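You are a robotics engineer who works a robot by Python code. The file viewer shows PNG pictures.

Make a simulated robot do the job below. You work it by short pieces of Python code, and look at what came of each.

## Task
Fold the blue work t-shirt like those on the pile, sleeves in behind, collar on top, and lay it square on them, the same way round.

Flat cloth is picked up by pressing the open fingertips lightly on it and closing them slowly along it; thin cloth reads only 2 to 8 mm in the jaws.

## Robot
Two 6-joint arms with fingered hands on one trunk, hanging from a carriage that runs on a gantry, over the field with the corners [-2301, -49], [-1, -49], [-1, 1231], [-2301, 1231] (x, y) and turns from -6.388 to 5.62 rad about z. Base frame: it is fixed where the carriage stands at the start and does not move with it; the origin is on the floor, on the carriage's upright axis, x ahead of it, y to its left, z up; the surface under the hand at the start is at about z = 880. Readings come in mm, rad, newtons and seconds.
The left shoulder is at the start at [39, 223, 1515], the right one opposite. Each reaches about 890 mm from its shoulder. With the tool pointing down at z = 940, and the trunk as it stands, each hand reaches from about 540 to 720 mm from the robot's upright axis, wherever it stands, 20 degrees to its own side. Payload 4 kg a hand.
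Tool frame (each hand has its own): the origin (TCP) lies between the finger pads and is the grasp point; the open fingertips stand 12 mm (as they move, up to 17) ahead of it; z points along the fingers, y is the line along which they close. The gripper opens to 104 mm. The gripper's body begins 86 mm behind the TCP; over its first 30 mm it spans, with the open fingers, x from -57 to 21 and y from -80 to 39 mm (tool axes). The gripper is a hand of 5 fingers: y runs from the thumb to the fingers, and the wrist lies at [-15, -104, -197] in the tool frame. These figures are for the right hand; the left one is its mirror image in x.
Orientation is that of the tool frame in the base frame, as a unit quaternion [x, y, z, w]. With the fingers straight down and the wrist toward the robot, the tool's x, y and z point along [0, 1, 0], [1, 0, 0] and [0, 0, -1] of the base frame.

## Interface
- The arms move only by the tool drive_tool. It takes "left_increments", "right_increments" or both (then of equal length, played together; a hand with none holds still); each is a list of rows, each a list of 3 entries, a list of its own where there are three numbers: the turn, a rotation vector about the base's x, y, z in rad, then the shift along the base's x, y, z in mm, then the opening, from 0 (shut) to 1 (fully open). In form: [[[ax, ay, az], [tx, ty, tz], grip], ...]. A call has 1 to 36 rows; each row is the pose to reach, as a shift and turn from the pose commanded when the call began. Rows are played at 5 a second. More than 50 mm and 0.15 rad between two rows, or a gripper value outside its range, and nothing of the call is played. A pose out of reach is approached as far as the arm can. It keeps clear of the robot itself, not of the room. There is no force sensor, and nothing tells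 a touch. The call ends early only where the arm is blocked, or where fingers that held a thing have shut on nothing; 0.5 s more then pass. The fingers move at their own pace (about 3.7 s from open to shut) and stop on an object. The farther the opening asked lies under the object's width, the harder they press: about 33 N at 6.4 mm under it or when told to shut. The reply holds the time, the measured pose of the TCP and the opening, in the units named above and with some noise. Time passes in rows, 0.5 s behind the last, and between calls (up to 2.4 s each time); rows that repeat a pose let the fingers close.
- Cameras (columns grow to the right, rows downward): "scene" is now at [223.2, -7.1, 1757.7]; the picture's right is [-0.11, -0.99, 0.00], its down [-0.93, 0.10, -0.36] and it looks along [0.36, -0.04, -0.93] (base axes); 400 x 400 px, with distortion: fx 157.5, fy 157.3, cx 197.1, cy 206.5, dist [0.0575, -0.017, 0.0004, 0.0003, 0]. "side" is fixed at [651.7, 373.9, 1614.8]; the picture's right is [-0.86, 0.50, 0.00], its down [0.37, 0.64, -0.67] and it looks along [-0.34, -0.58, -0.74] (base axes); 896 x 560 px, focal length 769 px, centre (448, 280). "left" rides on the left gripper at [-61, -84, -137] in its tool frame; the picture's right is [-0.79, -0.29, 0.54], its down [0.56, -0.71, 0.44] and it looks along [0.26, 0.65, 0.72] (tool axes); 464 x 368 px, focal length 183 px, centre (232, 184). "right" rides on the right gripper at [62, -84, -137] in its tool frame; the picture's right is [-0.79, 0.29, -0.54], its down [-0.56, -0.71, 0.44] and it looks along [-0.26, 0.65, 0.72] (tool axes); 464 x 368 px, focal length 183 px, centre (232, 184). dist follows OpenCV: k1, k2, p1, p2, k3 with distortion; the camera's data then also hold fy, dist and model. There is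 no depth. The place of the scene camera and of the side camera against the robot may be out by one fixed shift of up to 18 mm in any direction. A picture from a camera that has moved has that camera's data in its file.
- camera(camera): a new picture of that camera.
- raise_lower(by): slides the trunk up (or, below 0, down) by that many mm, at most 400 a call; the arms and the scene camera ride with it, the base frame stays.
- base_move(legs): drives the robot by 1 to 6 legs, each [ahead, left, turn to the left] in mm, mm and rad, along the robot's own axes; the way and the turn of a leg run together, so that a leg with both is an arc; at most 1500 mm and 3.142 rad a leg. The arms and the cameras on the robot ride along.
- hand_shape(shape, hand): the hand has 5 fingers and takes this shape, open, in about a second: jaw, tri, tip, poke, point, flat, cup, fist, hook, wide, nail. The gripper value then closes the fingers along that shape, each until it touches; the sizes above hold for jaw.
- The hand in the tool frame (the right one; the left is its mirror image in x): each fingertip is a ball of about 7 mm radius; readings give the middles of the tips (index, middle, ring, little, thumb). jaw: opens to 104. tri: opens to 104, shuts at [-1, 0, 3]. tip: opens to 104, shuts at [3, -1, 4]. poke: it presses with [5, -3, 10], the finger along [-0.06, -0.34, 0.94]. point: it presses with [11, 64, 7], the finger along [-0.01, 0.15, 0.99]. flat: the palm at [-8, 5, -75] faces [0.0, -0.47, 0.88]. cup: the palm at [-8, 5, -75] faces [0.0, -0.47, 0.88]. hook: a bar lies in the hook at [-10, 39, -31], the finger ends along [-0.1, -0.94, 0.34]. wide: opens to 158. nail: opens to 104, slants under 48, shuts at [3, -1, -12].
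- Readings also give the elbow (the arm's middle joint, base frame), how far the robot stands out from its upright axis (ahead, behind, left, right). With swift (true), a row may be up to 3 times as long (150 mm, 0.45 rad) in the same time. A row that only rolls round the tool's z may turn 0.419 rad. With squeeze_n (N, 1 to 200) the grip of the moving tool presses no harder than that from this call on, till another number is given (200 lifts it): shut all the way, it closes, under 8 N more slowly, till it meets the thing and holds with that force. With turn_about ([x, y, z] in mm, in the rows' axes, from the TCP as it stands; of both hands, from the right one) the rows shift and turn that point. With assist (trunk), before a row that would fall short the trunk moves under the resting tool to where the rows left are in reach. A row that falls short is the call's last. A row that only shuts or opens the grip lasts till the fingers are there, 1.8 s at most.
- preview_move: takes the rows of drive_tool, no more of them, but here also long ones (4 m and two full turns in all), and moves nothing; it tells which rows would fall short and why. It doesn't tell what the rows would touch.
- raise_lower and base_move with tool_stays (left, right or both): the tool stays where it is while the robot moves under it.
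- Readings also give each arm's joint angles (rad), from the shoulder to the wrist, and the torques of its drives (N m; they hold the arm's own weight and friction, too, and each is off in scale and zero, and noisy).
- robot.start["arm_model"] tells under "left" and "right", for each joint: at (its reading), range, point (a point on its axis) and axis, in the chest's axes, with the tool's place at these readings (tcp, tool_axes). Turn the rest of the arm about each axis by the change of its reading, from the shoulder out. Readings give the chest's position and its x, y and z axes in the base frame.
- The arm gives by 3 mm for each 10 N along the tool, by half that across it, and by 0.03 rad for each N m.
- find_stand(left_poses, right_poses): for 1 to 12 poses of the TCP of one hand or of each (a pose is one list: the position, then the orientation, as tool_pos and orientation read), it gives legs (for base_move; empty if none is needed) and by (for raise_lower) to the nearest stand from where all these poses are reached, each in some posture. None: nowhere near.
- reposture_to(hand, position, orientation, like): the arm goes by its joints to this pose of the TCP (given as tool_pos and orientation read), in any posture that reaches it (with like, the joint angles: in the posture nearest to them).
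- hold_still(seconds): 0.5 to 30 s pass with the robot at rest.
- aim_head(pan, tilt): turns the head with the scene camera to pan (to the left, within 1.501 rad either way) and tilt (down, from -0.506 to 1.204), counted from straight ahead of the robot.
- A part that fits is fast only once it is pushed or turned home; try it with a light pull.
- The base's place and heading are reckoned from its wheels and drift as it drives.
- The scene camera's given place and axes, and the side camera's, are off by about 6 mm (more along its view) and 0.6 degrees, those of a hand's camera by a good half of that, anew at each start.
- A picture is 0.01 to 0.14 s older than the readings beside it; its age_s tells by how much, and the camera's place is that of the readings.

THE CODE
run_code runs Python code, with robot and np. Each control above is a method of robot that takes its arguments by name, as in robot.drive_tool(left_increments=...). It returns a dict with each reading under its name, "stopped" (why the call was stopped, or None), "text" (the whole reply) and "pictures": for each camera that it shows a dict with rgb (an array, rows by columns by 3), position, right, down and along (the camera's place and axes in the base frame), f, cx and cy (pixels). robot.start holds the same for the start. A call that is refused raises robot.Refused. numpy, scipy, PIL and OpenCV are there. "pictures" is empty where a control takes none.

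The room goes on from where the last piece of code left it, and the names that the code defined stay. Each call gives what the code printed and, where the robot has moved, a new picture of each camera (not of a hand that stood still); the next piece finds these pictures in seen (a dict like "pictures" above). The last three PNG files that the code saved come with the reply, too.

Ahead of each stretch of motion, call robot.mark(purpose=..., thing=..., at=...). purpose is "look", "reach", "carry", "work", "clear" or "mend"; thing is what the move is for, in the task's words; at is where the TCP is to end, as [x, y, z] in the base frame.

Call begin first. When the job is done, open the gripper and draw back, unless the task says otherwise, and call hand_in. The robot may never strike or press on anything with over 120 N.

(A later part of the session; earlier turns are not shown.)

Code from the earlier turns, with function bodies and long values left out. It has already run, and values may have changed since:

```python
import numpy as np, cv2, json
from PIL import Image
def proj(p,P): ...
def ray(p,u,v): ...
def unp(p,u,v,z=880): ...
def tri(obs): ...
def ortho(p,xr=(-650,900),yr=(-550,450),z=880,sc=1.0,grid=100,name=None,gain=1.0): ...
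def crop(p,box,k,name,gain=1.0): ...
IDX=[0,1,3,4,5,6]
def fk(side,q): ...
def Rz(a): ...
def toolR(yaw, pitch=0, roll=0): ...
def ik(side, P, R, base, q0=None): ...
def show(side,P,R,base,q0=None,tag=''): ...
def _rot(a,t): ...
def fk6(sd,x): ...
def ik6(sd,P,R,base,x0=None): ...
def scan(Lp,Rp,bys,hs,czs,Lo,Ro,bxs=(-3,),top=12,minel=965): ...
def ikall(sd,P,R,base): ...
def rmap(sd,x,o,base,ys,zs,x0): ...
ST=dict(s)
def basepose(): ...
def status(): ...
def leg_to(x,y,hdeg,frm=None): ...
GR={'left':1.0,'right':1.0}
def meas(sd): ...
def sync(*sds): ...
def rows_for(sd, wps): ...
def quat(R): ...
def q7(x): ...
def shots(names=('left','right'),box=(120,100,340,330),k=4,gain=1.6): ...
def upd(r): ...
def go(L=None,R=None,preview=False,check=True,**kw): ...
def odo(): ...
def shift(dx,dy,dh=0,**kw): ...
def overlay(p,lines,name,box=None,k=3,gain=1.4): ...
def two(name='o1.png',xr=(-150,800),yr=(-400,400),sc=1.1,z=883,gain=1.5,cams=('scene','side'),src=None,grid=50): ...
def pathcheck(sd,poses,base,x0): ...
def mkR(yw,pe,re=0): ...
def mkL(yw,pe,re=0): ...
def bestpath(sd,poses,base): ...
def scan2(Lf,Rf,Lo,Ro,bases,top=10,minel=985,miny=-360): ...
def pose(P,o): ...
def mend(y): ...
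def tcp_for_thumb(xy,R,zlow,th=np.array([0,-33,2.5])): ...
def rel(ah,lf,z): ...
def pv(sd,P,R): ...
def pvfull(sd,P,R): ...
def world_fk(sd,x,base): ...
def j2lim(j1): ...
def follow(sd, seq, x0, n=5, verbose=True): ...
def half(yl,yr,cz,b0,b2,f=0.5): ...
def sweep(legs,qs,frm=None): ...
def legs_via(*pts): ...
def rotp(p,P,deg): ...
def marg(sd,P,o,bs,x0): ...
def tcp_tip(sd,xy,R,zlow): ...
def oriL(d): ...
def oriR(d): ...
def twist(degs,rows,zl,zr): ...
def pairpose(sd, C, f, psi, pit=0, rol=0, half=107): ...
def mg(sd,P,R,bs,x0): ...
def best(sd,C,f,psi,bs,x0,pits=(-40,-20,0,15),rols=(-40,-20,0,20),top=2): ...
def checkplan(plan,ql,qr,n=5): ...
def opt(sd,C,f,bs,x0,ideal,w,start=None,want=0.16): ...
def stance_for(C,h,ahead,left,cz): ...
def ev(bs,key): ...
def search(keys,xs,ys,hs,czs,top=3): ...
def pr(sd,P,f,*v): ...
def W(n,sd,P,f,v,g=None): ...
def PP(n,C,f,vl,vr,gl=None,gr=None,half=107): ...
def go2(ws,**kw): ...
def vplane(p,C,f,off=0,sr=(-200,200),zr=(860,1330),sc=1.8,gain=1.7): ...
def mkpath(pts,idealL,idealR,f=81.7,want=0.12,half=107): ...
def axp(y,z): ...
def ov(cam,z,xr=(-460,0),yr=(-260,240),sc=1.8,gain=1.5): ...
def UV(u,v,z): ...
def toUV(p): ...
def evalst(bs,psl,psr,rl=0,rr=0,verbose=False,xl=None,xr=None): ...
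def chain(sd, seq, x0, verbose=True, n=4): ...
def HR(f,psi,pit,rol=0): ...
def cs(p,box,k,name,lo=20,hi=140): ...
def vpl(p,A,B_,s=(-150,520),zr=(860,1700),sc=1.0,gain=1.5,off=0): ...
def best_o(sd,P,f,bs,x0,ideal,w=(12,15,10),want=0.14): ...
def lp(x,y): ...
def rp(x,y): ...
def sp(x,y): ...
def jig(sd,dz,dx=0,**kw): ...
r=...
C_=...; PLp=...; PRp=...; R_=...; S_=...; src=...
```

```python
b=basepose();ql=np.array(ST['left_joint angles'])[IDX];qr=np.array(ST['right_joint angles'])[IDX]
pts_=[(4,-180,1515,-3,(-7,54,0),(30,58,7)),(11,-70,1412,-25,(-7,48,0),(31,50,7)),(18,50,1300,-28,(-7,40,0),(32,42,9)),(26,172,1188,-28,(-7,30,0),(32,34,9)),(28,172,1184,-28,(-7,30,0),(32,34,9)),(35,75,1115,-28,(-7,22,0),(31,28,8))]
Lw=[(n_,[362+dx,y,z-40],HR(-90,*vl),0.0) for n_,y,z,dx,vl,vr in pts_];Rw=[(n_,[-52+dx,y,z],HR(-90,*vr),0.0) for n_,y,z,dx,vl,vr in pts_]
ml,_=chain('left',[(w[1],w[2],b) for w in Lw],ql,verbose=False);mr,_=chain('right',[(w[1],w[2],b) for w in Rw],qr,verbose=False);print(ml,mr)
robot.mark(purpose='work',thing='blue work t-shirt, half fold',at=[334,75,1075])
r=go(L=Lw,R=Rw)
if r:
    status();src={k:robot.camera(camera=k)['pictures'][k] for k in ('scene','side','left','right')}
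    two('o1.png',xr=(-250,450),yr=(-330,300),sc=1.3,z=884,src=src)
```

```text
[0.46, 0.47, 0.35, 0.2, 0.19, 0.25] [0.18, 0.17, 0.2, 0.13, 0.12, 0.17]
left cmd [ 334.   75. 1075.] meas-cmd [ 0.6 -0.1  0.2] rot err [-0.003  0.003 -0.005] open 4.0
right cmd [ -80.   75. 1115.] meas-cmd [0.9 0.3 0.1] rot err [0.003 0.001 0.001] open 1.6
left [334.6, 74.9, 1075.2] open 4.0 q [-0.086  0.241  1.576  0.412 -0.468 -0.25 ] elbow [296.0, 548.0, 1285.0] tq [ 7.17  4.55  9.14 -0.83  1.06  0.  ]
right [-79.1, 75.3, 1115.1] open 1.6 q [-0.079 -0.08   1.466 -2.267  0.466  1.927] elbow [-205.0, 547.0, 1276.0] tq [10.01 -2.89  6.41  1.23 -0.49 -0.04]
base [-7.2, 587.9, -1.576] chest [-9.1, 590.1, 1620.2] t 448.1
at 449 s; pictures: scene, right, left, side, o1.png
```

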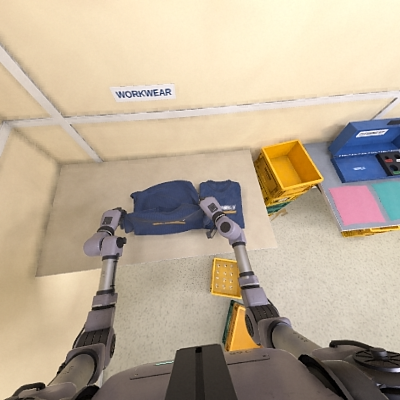

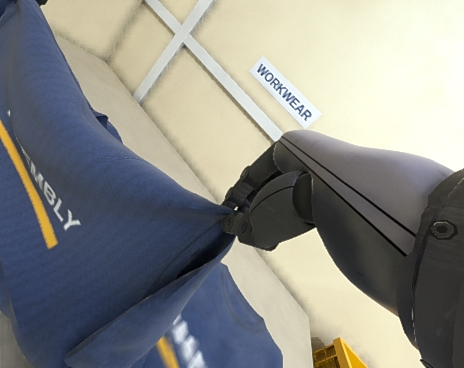

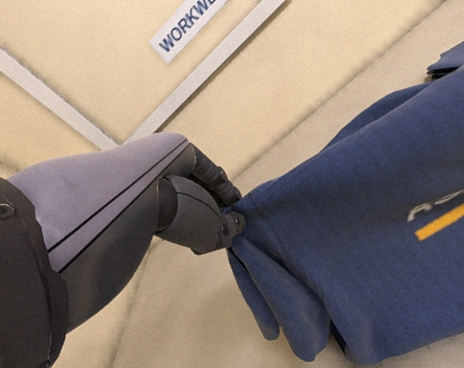

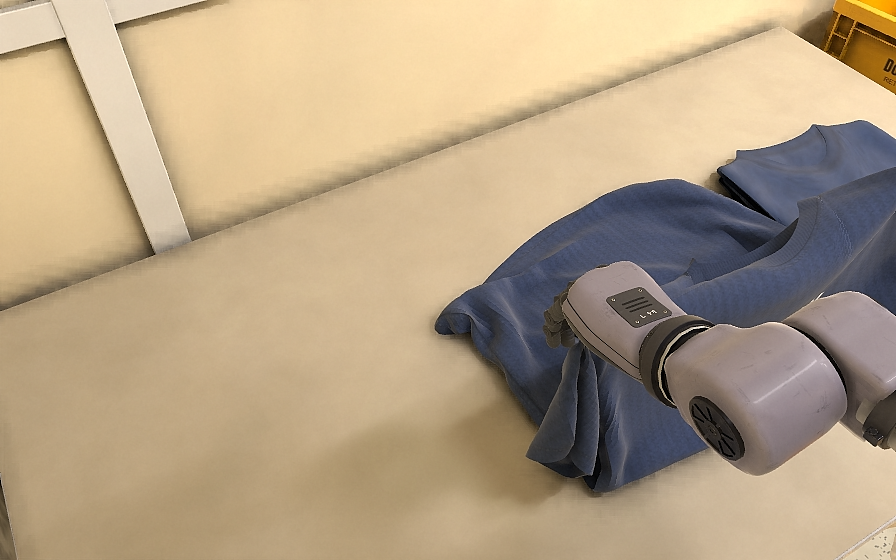

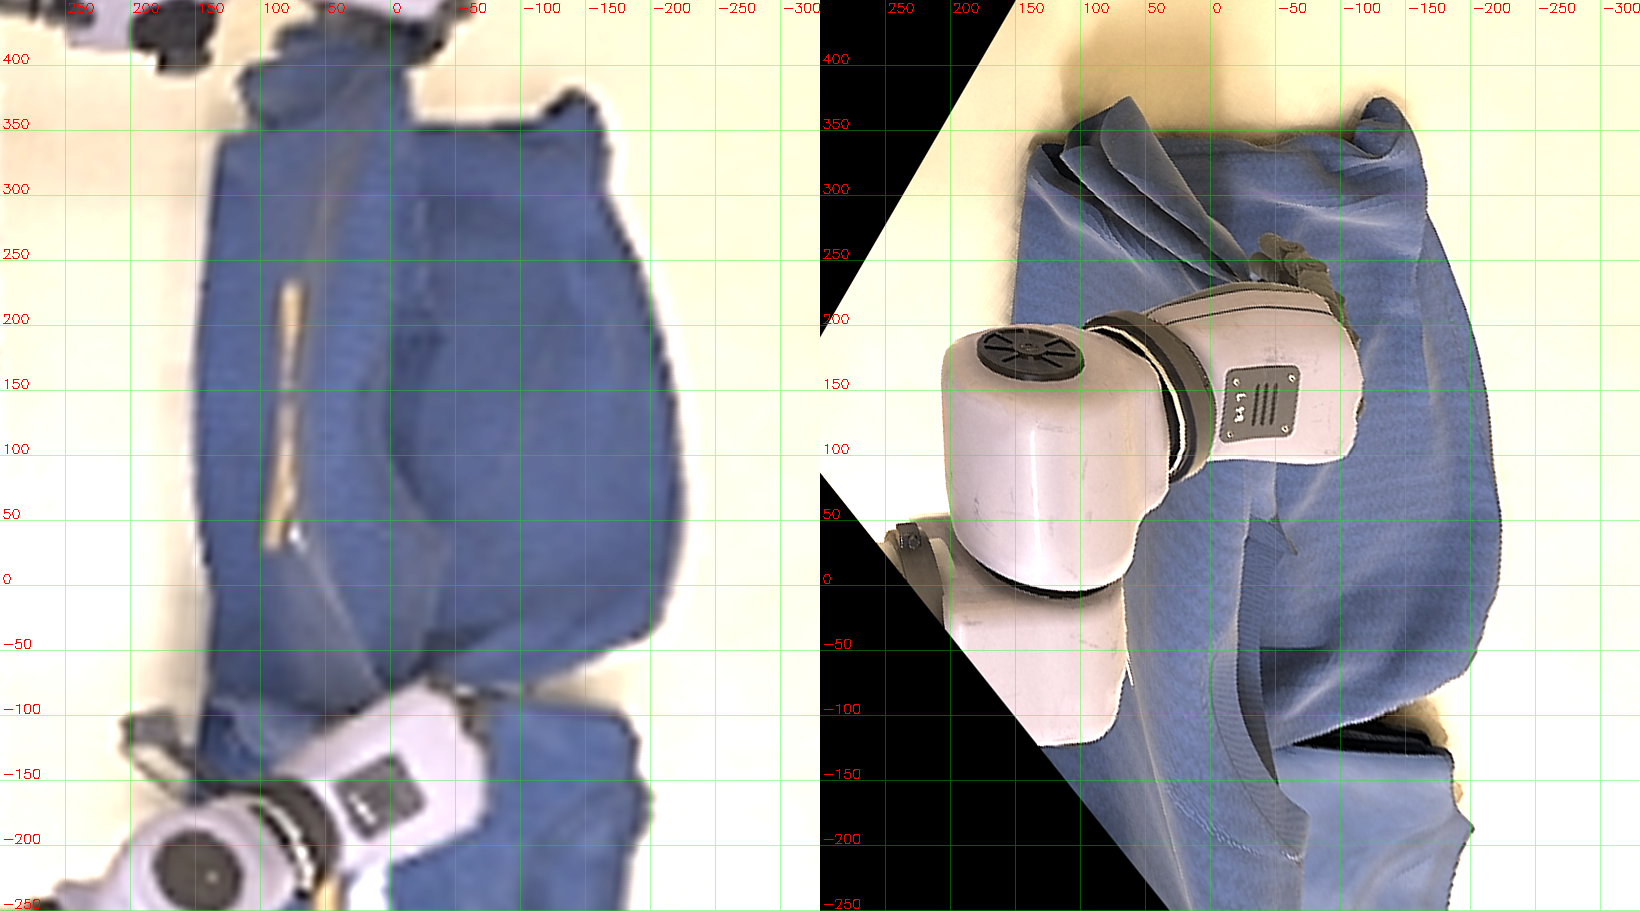

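```python
ql=np.array(ST['left_joint angles'])[IDX];qr=np.array(ST['right_joint angles'])[IDX]
PLm,RLm=meas('left');PRm,RRm=meas('right')
for by_,cz,dy in [(480,1490,-50),(500,1470,-50),(490,1480,0)]:
    bs=(-9,by_,-90.3,cz);o=np.array([0,dy,0])
    print(by_,cz,dy,chain('left',[(PLm+o,RLm,bs),([338,-60,985],HR(-90,-7,10,0),bs),([340,-115,900],HR(-90,-7,0,0),bs)],ql,False)[0],
      chain('right',[(PRm+o,RRm,bs),([-82,-75,1020],HR(-90,31,15,8),bs),([-84,-150,935],HR(-90,31,8,8),bs)],qr,False)[0])
```

```text
480 1490 -50 [0.4, 0.5, 0.58] [0.22, 0.22, 0.28]
500 1470 -50 [0.4, 0.5, 0.58] [0.18, 0.19, 0.26]
490 1480 0 [0.31, 0.42, 0.58] [0.21, 0.21, 0.27]
at 449 s; pictures: none, as the robot has not moved
```

```python
robot.mark(purpose='work',thing='blue work t-shirt, half fold',at=[340,-100,935])
upd(robot.base_move(legs=legs_via((-7,492,-90.3)),tool_stays='both'));upd(robot.raise_lower(by=-138,tool_stays='both'));sync()
r=go(L=[(7,[338,-30,1015],HR(-90,-7,10,0),0.0),(13,[341,-100,938],HR(-90,-7,0,0),0.0)],R=[(7,[-82,-40,1055],HR(-90,31,18,8),0.0),(13,[-83,-125,975],HR(-90,31,10,8),0.0)])
if r:
    status();src={k:robot.camera(camera=k)['pictures'][k] for k in ('scene','side','left','right')}
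    two('o1.png',xr=(-250,450),yr=(-330,300),sc=1.3,z=890,src=src)
    crop(src['side'],(400,130,896,520),2,'sd.png',1.7)
```

```text
left cmd [ 341. -100.  938.] meas-cmd [-0.3  0.4 -0.5] rot err [ 0.     0.004 -0.006] open 4.0
right cmd [ -83. -125.  975.] meas-cmd [-0.4  0.1 -1.2] rot err [-0.001 -0.001  0.003] open 1.6
left [340.7, -99.6, 937.5] open 4.0 q [ 0.374  0.194  1.175  0.333 -0.925 -0.251] elbow [280.0, 304.0, 1179.0] tq [15.34  2.73  8.95 -0.9   0.81  0.03]
right [-83.4, -124.9, 973.8] open 1.6 q [ 0.394 -0.014  1.045 -2.527  0.757  2.314] elbow [-227.0, 297.0, 1177.0] tq [21.13 -1.32  6.1   1.73 -0.6  -0.14]
base [-5.9, 494.9, -1.568] chest [-8.4, 496.6, 1482.5] t 457.9
at 459 s; pictures: scene, right, left, side, o1.png, sd.png
```

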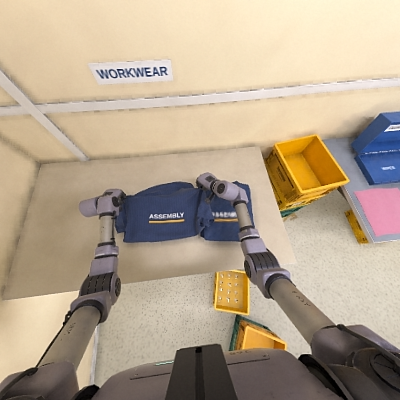

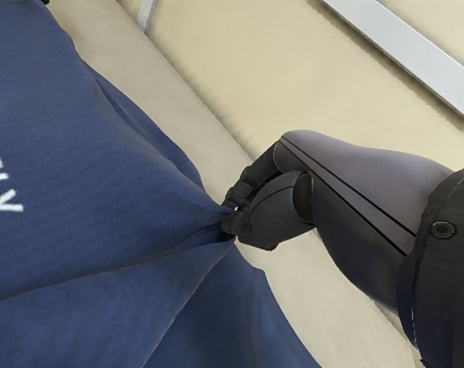

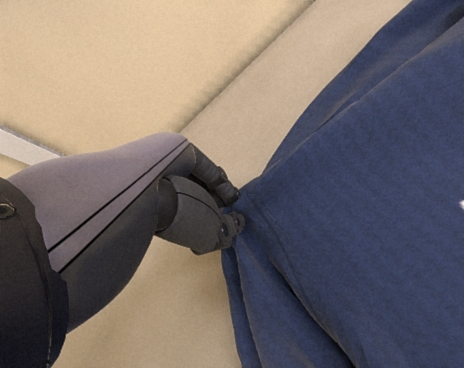

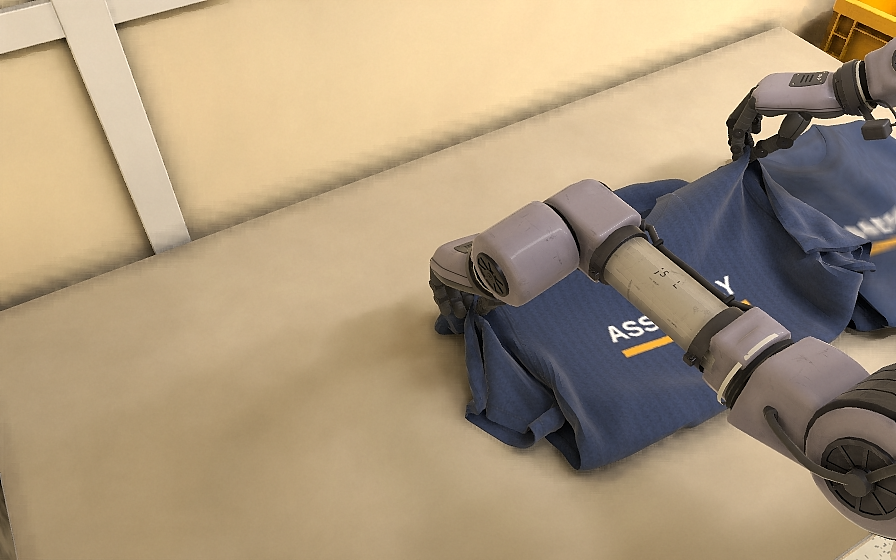

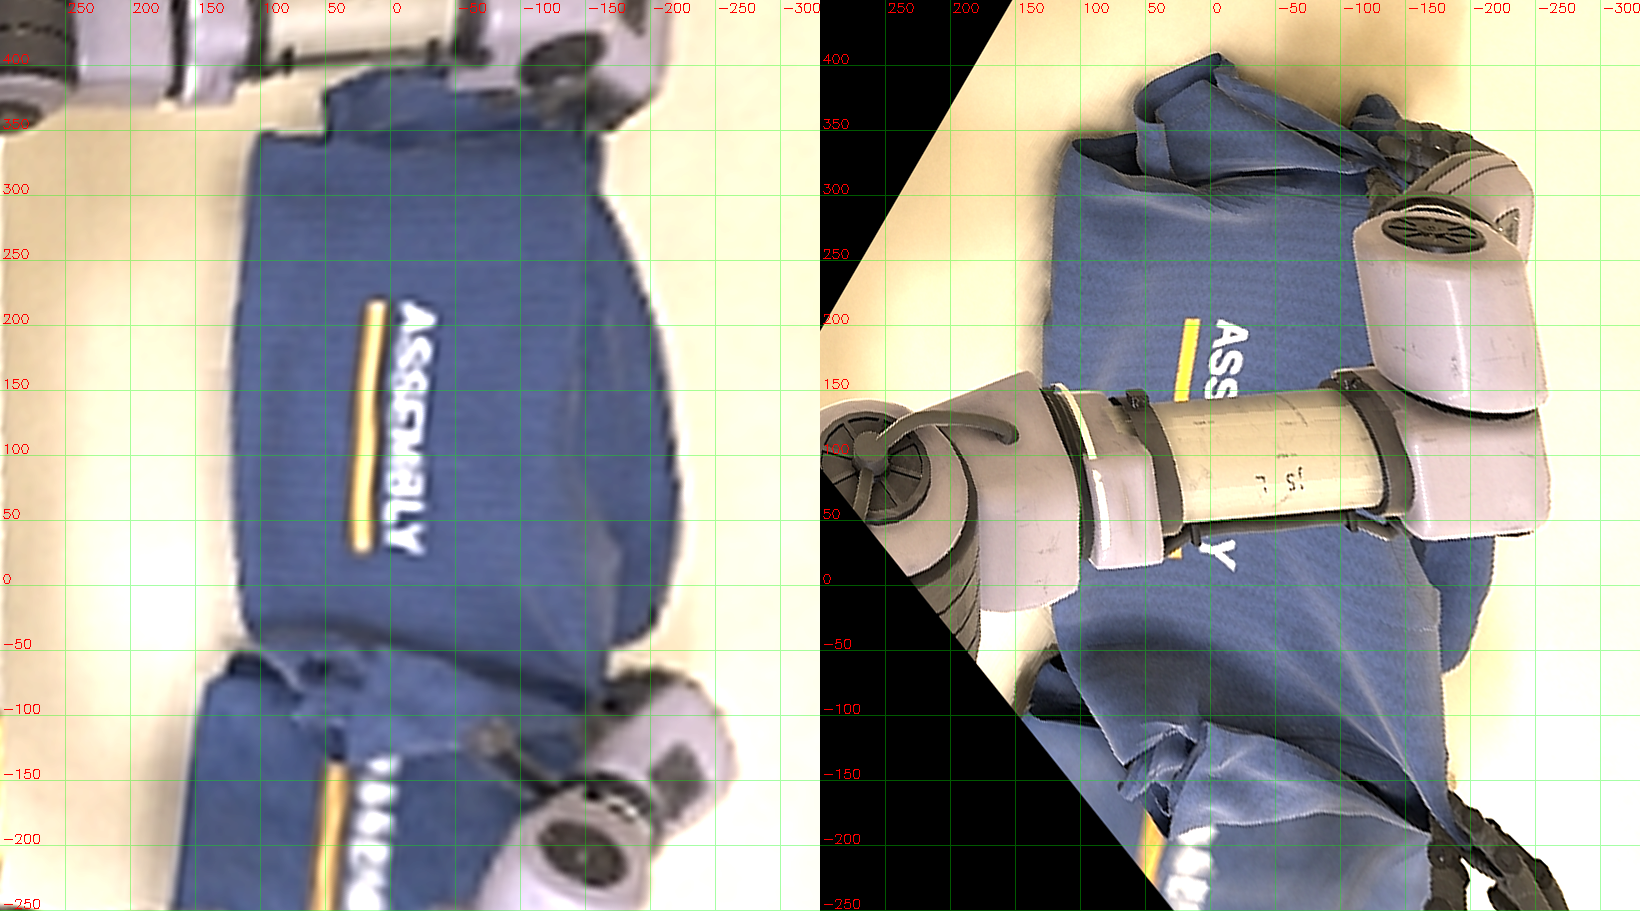

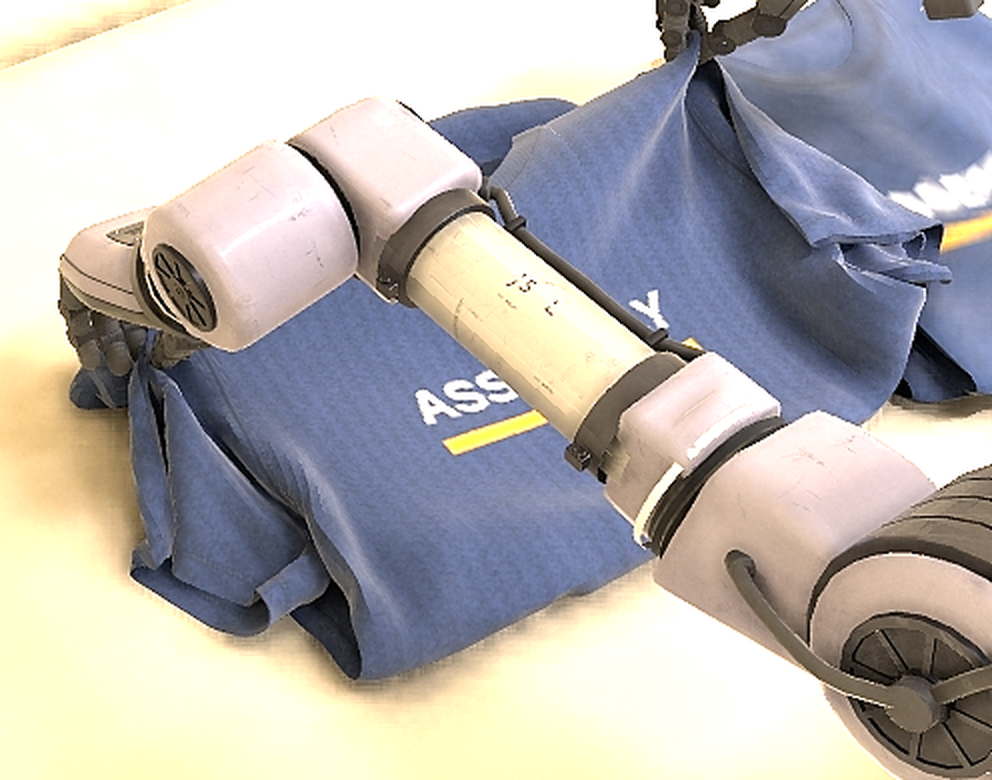

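```python
b=basepose();ql=np.array(ST['left_joint angles'])[IDX];qr=np.array(ST['right_joint angles'])[IDX]
Lw=[(5,[340,-45,1030],HR(-90,-7,5,0),0.0),(10,[340,60,1085],HR(-90,-7,10,0),0.0),(16,[341,-40,1030],HR(-90,-7,0,0),0.0),(20,[342,-72,985],HR(-90,-7,-8,0),0.0),(22,[342,-72,962],HR(-90,-7,-8,0),0.0),(29,[342,-28,912],HR(-90,-7,-10,0),0.0)]
Rw=[(5,[-83,-65,1065],HR(-90,31,14,8),0.0),(10,[-83,45,1122],HR(-90,31,18,9),0.0),(16,[-83,-65,1060],HR(-90,32,8,9),0.0),(20,[-83,-102,1008],HR(-90,33,2,10),0.0),(22,[-83,-104,985],HR(-90,33,2,10),0.0),(29,[-82,-62,938],HR(-90,33,0,10),0.0)]
ml,_=chain('left',[(w[1],w[2],b) for w in Lw],ql,verbose=False);mr,_=chain('right',[(w[1],w[2],b) for w in Rw],qr,verbose=False);print(ml,mr)
robot.mark(purpose='mend',thing='blue work t-shirt, collar',at=[342,-28,912])
r=go(L=Lw,R=Rw)
if r:
    status();src={k:robot.camera(camera=k)['pictures'][k] for k in ('scene','side','left','right')}
    two('o1.png',xr=(-250,450),yr=(-330,300),sc=1.3,z=890,src=src)
    crop(src['side'],(400,130,896,520),2,'sd.png',1.7)
```

```text
[0.68, 0.31, 0.42, 0.61, 0.6, 0.6] [0.2, 0.17, 0.19, 0.24, 0.31, 0.34]
left cmd [342. -28. 912.] meas-cmd [-0.3 -0.4 -1.2] rot err [-0.004  0.002 -0.   ] open 4.0
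right cmd [-82. -62. 938.] meas-cmd [-0.7 -0.2 -1.1] rot err [-0.006 -0.005  0.002] open 1.6
left [341.7, -28.4, 910.8] open 4.0 q [ 0.251  0.206  1.299  0.311 -1.091 -0.195] elbow [285.0, 343.0, 1164.0] tq [12.38  2.99  8.55 -0.82  0.49 -0.01]
right [-82.7, -62.2, 936.9] open 1.6 q [ 0.305  0.009  1.093 -2.492  0.901  2.328] elbow [-235.0, 324.0, 1164.0] tq [17.21  0.7   5.06  1.17 -0.18 -0.13]
base [-5.9, 494.9, -1.568] chest [-8.4, 496.2, 1482.5] t 466.0
at 467 s; pictures: scene, right, left, side, o1.png, sd.png
```

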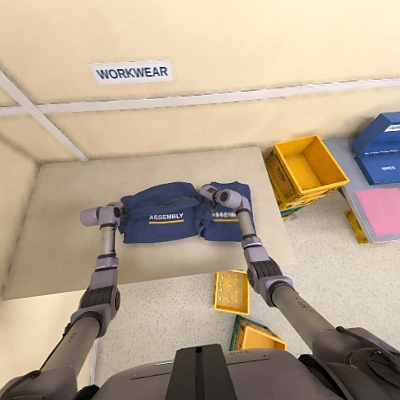

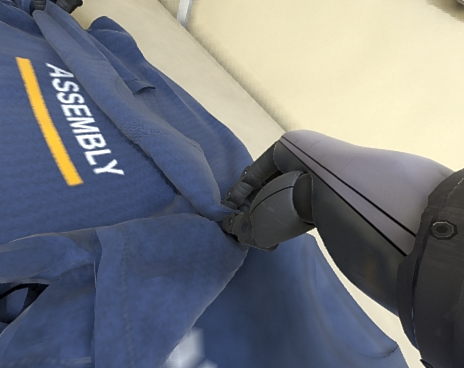

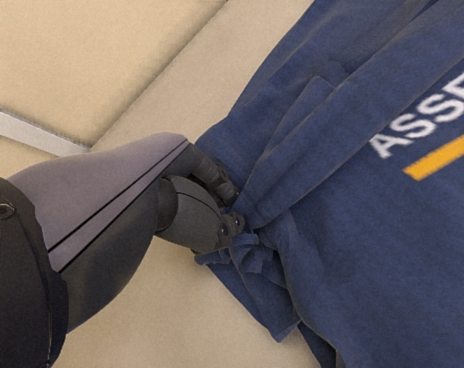

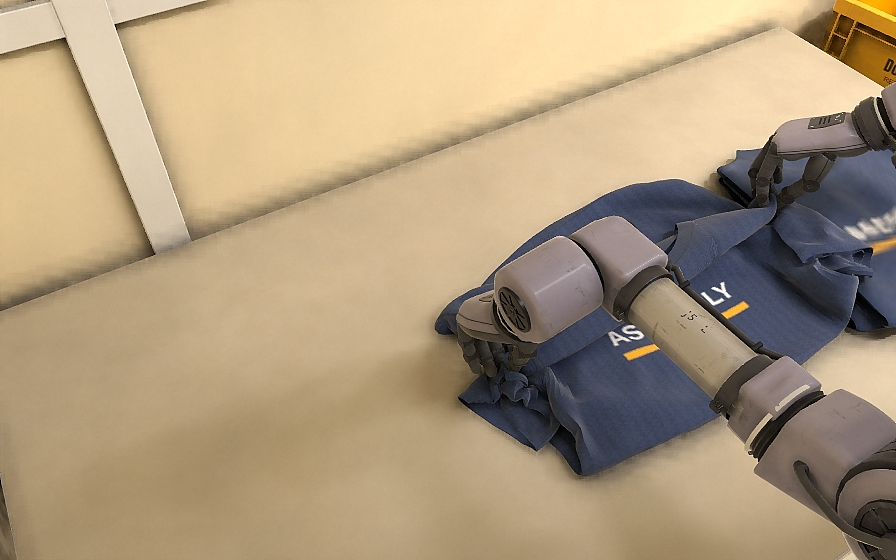

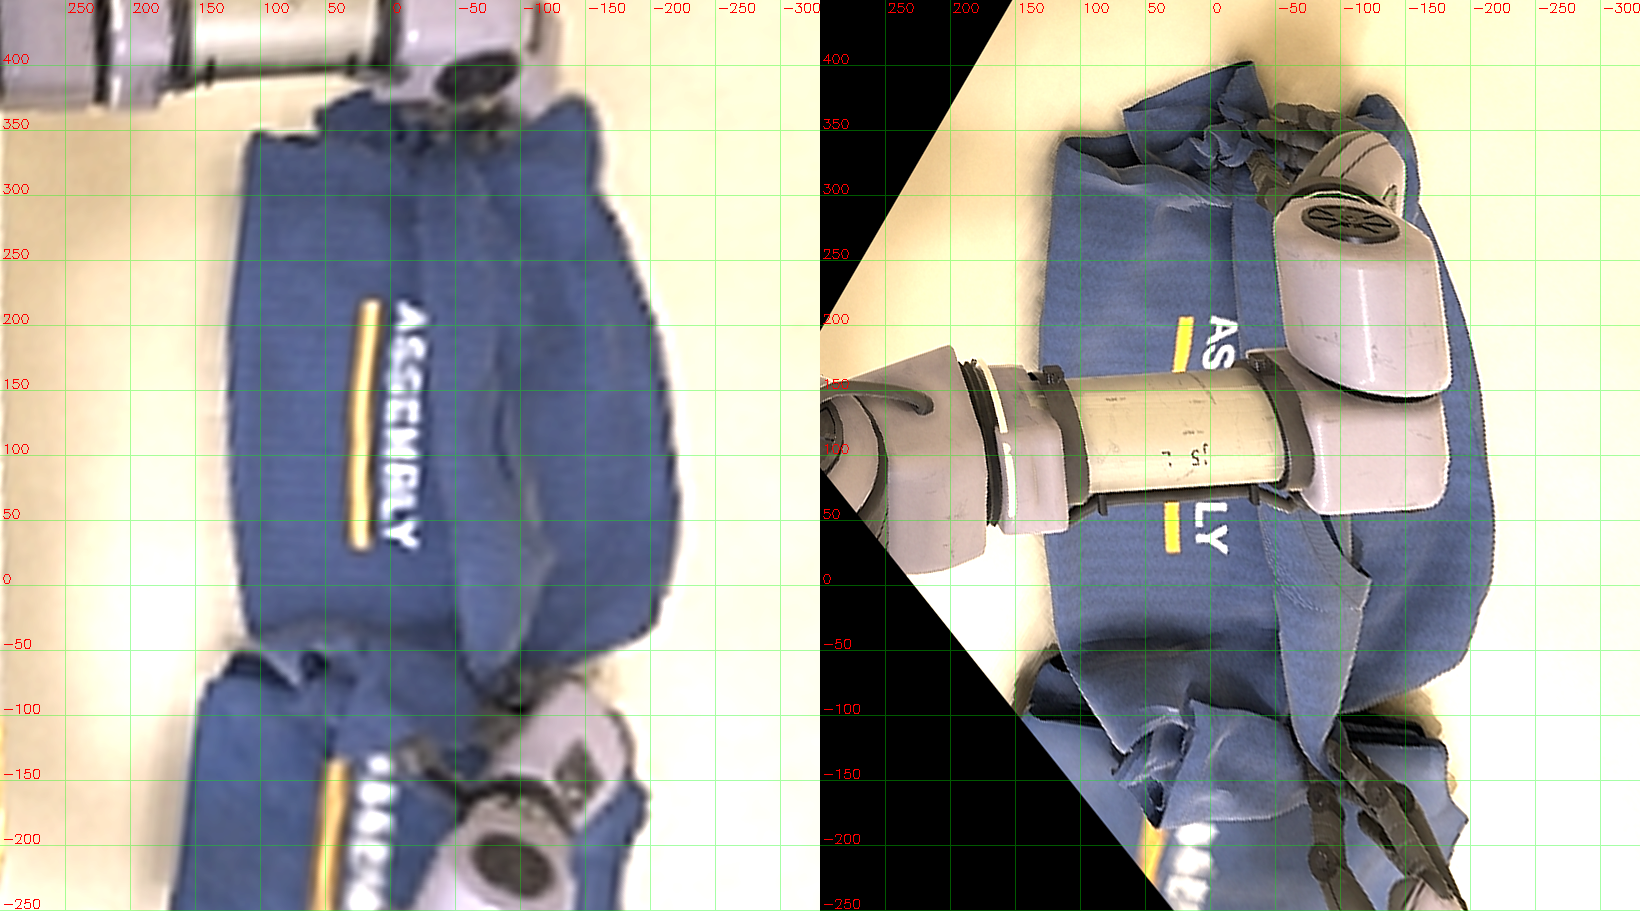

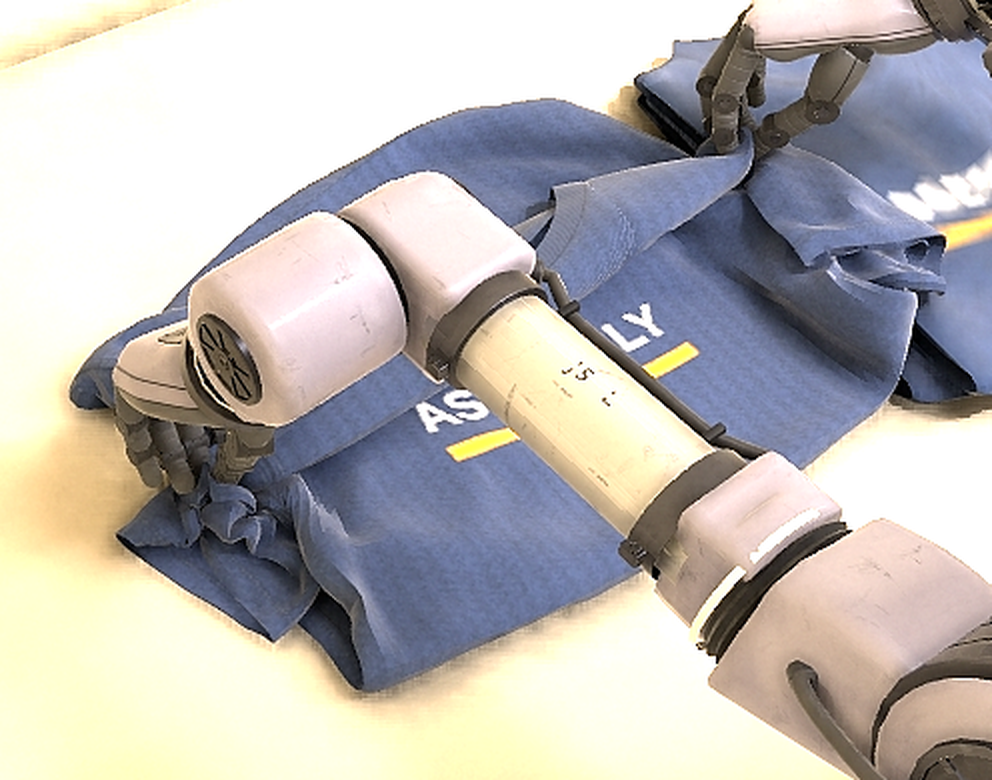

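```python
robot.mark(purpose='mend',thing='blue work t-shirt, shoulder seam',at=[255,-95,985])
r=go(L=[(6,[342,-36,918],HR(-90,-7,-8,0),0.36),(8,[340,-38,945],HR(-90,-7,-6,0),0.42),(15,[258,-85,990],HR(-90,-7,-3,0),0.45)])
if r:
    status();src={k:robot.camera(camera=k)['pictures'][k] for k in ('scene','side','left','right')}
    S_,L_,R_,C_=src['side'],src['left'],src['right'],src['scene']
    cs(L_,(170,40,464,368),3,'l.png',25,110);cs(S_,(420,190,680,450),4,'sd.png',30,115);cs(R_,(40,0,240,200),4,'r.png',35,115)
```

```text
left cmd [258. -85. 990.] meas-cmd [-0.5  0.2 -1.2] rot err [-0.002  0.003  0.002] open 46.1
left [257.5, -84.8, 988.8] open 46.1 q [ 0.326  0.023  1.436  0.101 -1.173 -0.127] elbow [222.0, 317.0, 1166.0] tq [13.55 -0.08  9.37 -0.76  0.78  0.  ]
right [-82.7, -61.8, 936.6] open 1.6 q [ 0.305  0.009  1.093 -2.492  0.901  2.33 ] elbow [-235.0, 324.0, 1163.0] tq [17.89  0.37  5.    1.24 -0.06 -0.05]
base [-5.9, 494.9, -1.568] chest [-8.3, 496.4, 1482.5] t 470.7
at 472 s; pictures: scene, left, side, l.png, sd.png, r.png
```

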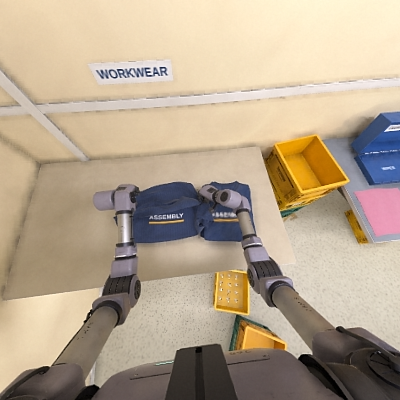

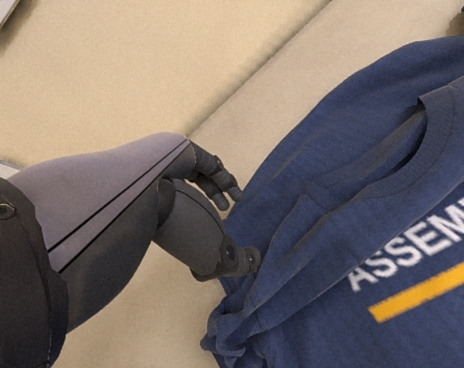

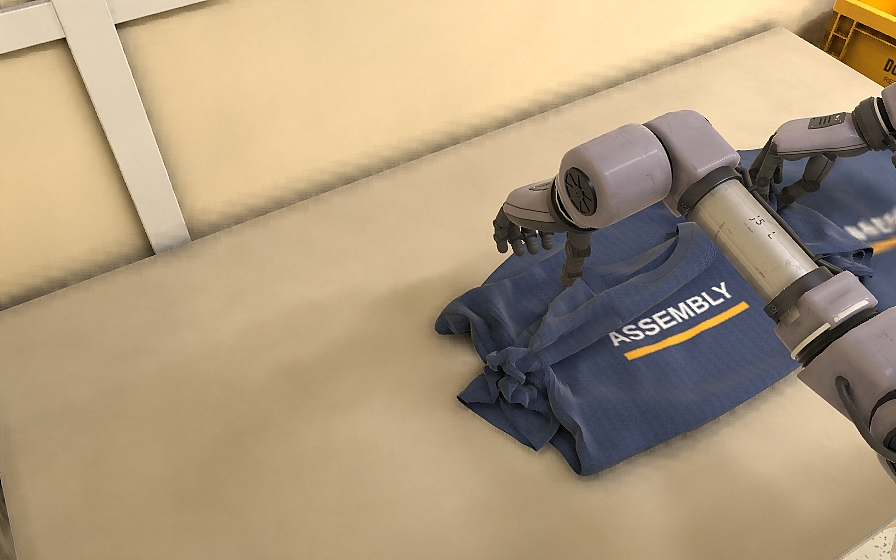

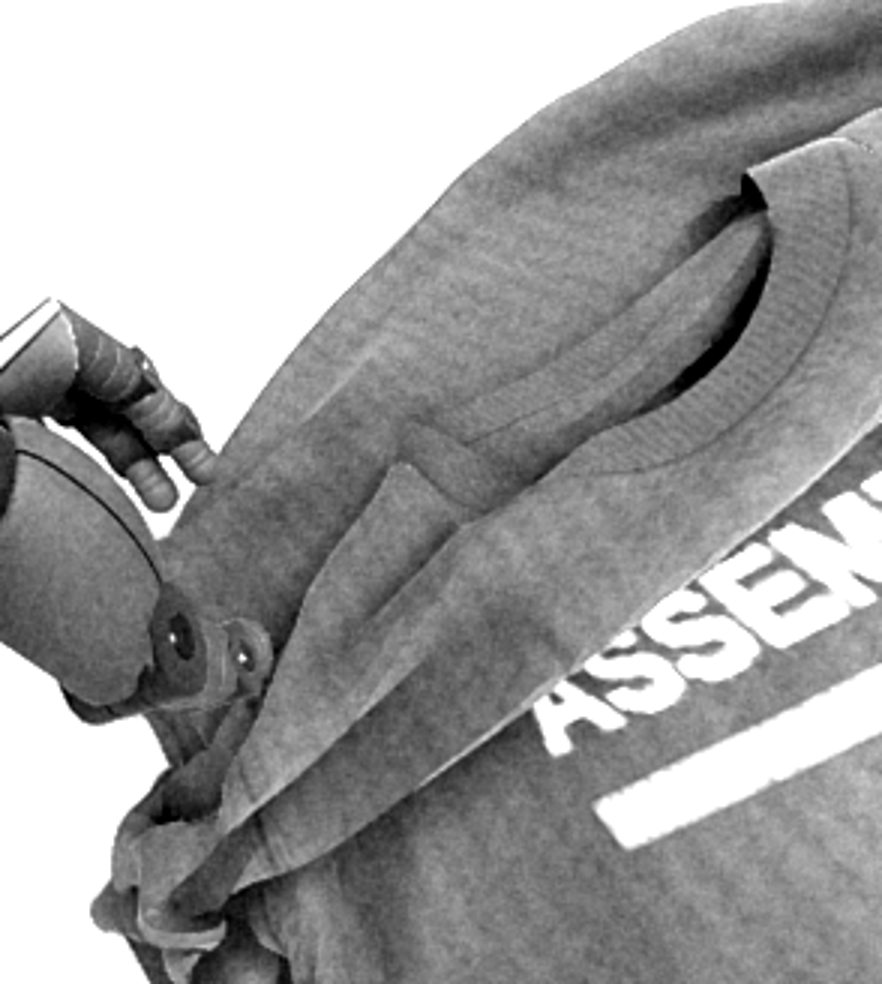

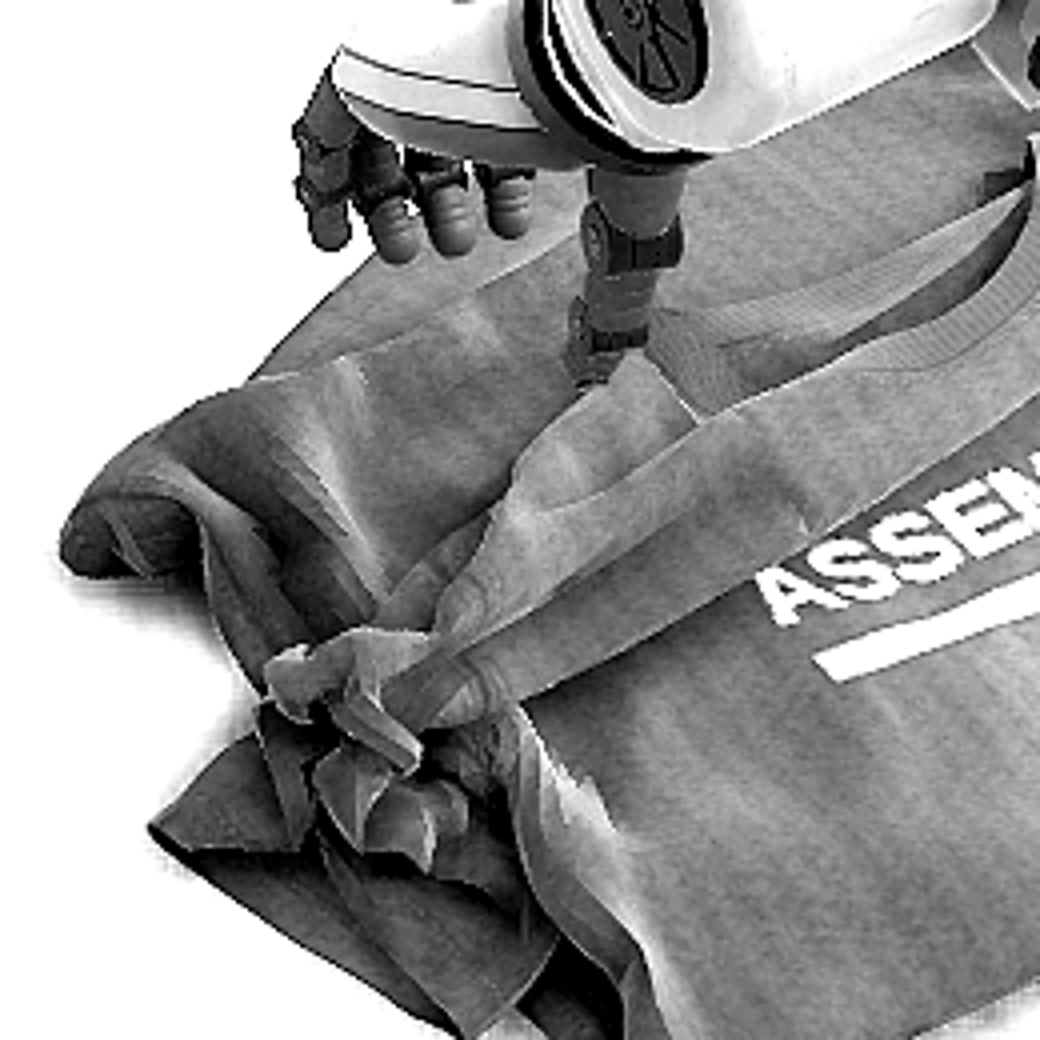

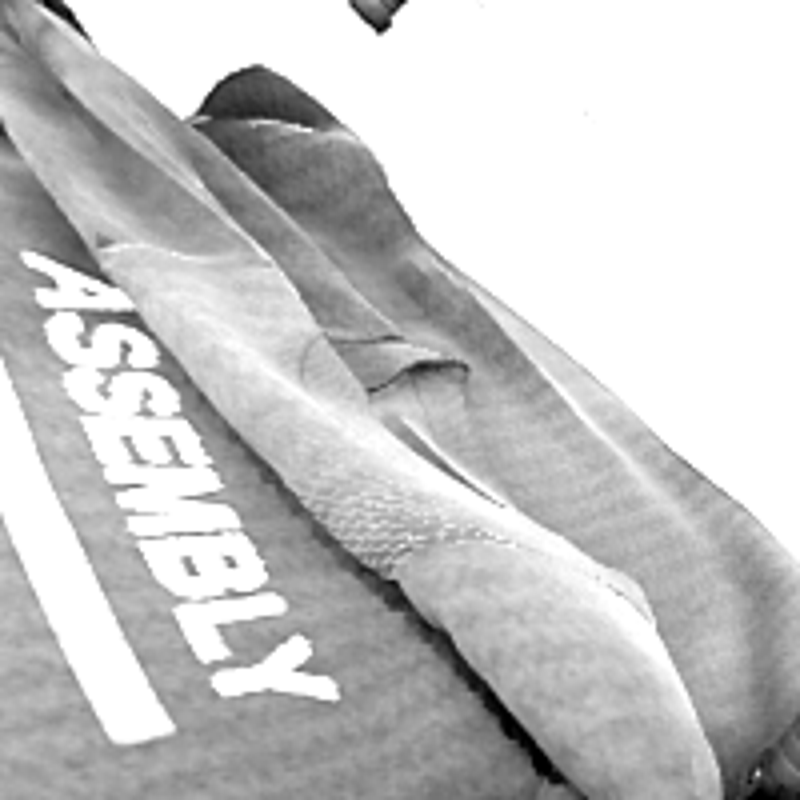

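```python
def lp(x,y): return (L_,170+x/3,40+y/3)
def sp(x,y): return (S_,420+x/4,190+y/4)
for nm,a_,b2 in [('collar seam top',(402,463),(643,352)),('collar seam roll',(465,520),(700,420)),('edge kink',(315,583),(515,465)),('armhole',(232,765),(460,590)),('bar corner',(595,806),(815,657))]:
    X,e=tri([lp(*a_),sp(*b2)]);print(nm,X,e)
Image.fromarray(np.hstack([ortho(L_,xr=(130,400),yr=(-240,40),z=893,sc=3,gain=2,grid=50),ortho(S_,xr=(130,400),yr=(-240,40),z=893,sc=3,gain=1.8,grid=50)])).save('o2.png')
```

```text
collar seam top [187.6 -99.5 906.4] [1.7, 1.7]
collar seam roll [185.3 -70.  900.4] [0.1, 0.1]
edge kink [246.8 -82.8 903.7] [1.0, 1.0]
armhole [301.8 -38.  929.7] [2.7, 2.7]
bar corner [214.3  18.4 902.5] [1.7, 1.7]
at 472 s; pictures: o2.png
```

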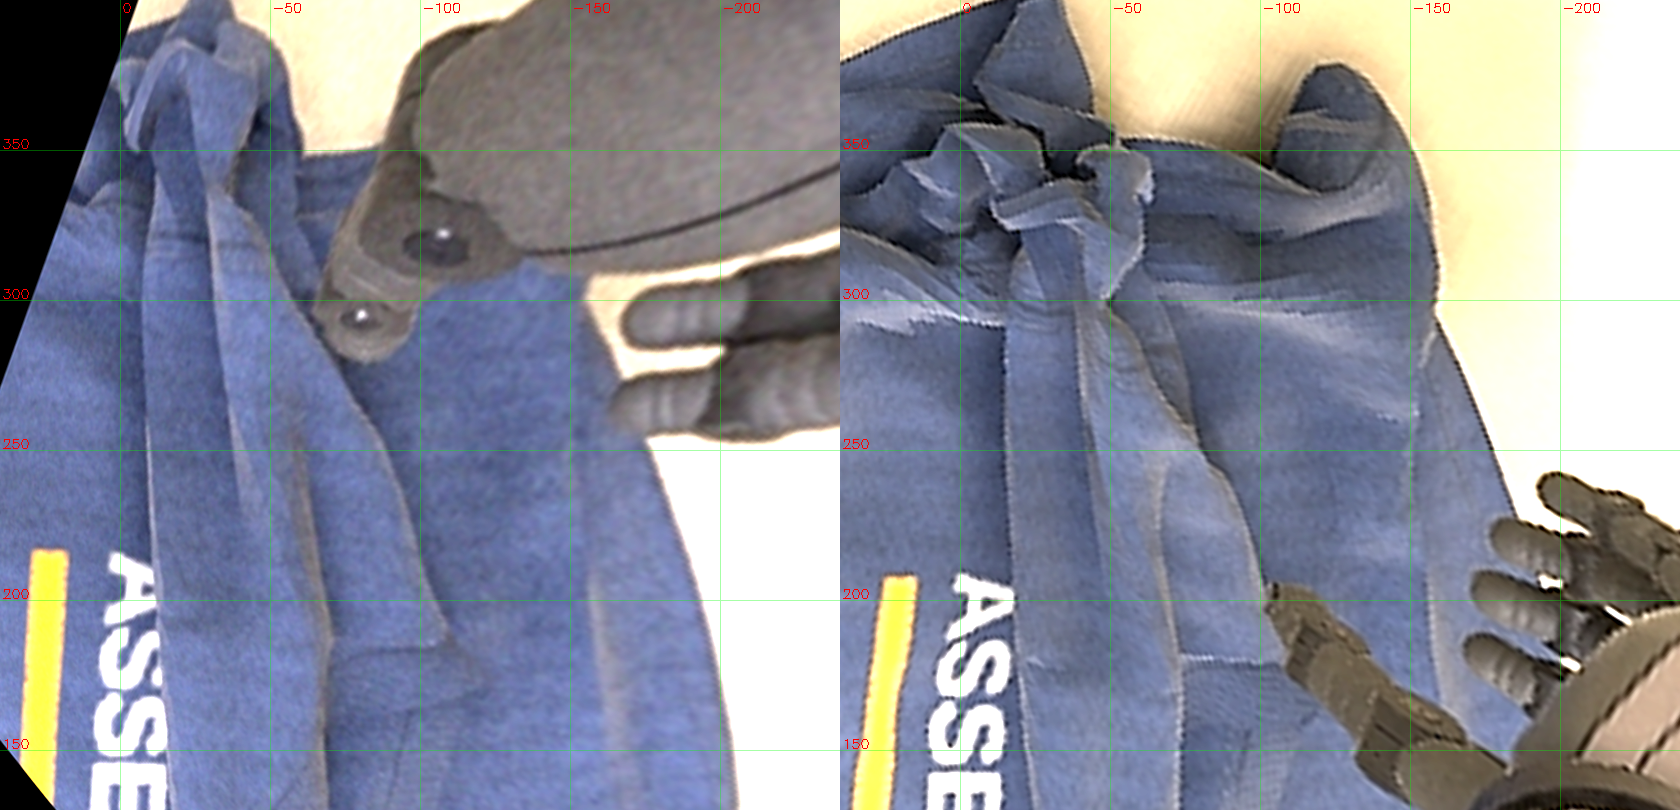

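```python
RL4=toolR(-92,0,-4)
robot.mark(purpose='mend',thing='blue work t-shirt, shoulder seam',at=[220,-109,896])
r=go(L=[(6,[220,-97,930],RL4,0.3),(10,[220,-96,896],RL4,0.3),(19,[220,-109,896],RL4,0.0),(22,[220,-109,896],RL4,0.0)])
if r and ST['left_opening']>0.8:
    r=go(L=[(5,[224,-122,930],RL4,0.0)])
print(ST['left_opening']);src={k:robot.camera(camera=k)['pictures'][k] for k in ('side','left')}
crop(src['left'],(150,90,420,360),4,'l.png',1.9);crop(src['side'],(420,170,700,450),3,'sd.png',1.7)
```

```text
left cmd [ 220. -109.  896.] meas-cmd [-1.  -0.4 -0.7] rot err [-0.003  0.006 -0.001] open 2.2
left cmd [ 224. -122.  930.] meas-cmd [-0.3 -0.4 -0.7] rot err [-0.003  0.004 -0.001] open 1.8
1.8
at 479 s; pictures: scene, left, side, l.png, sd.png
```

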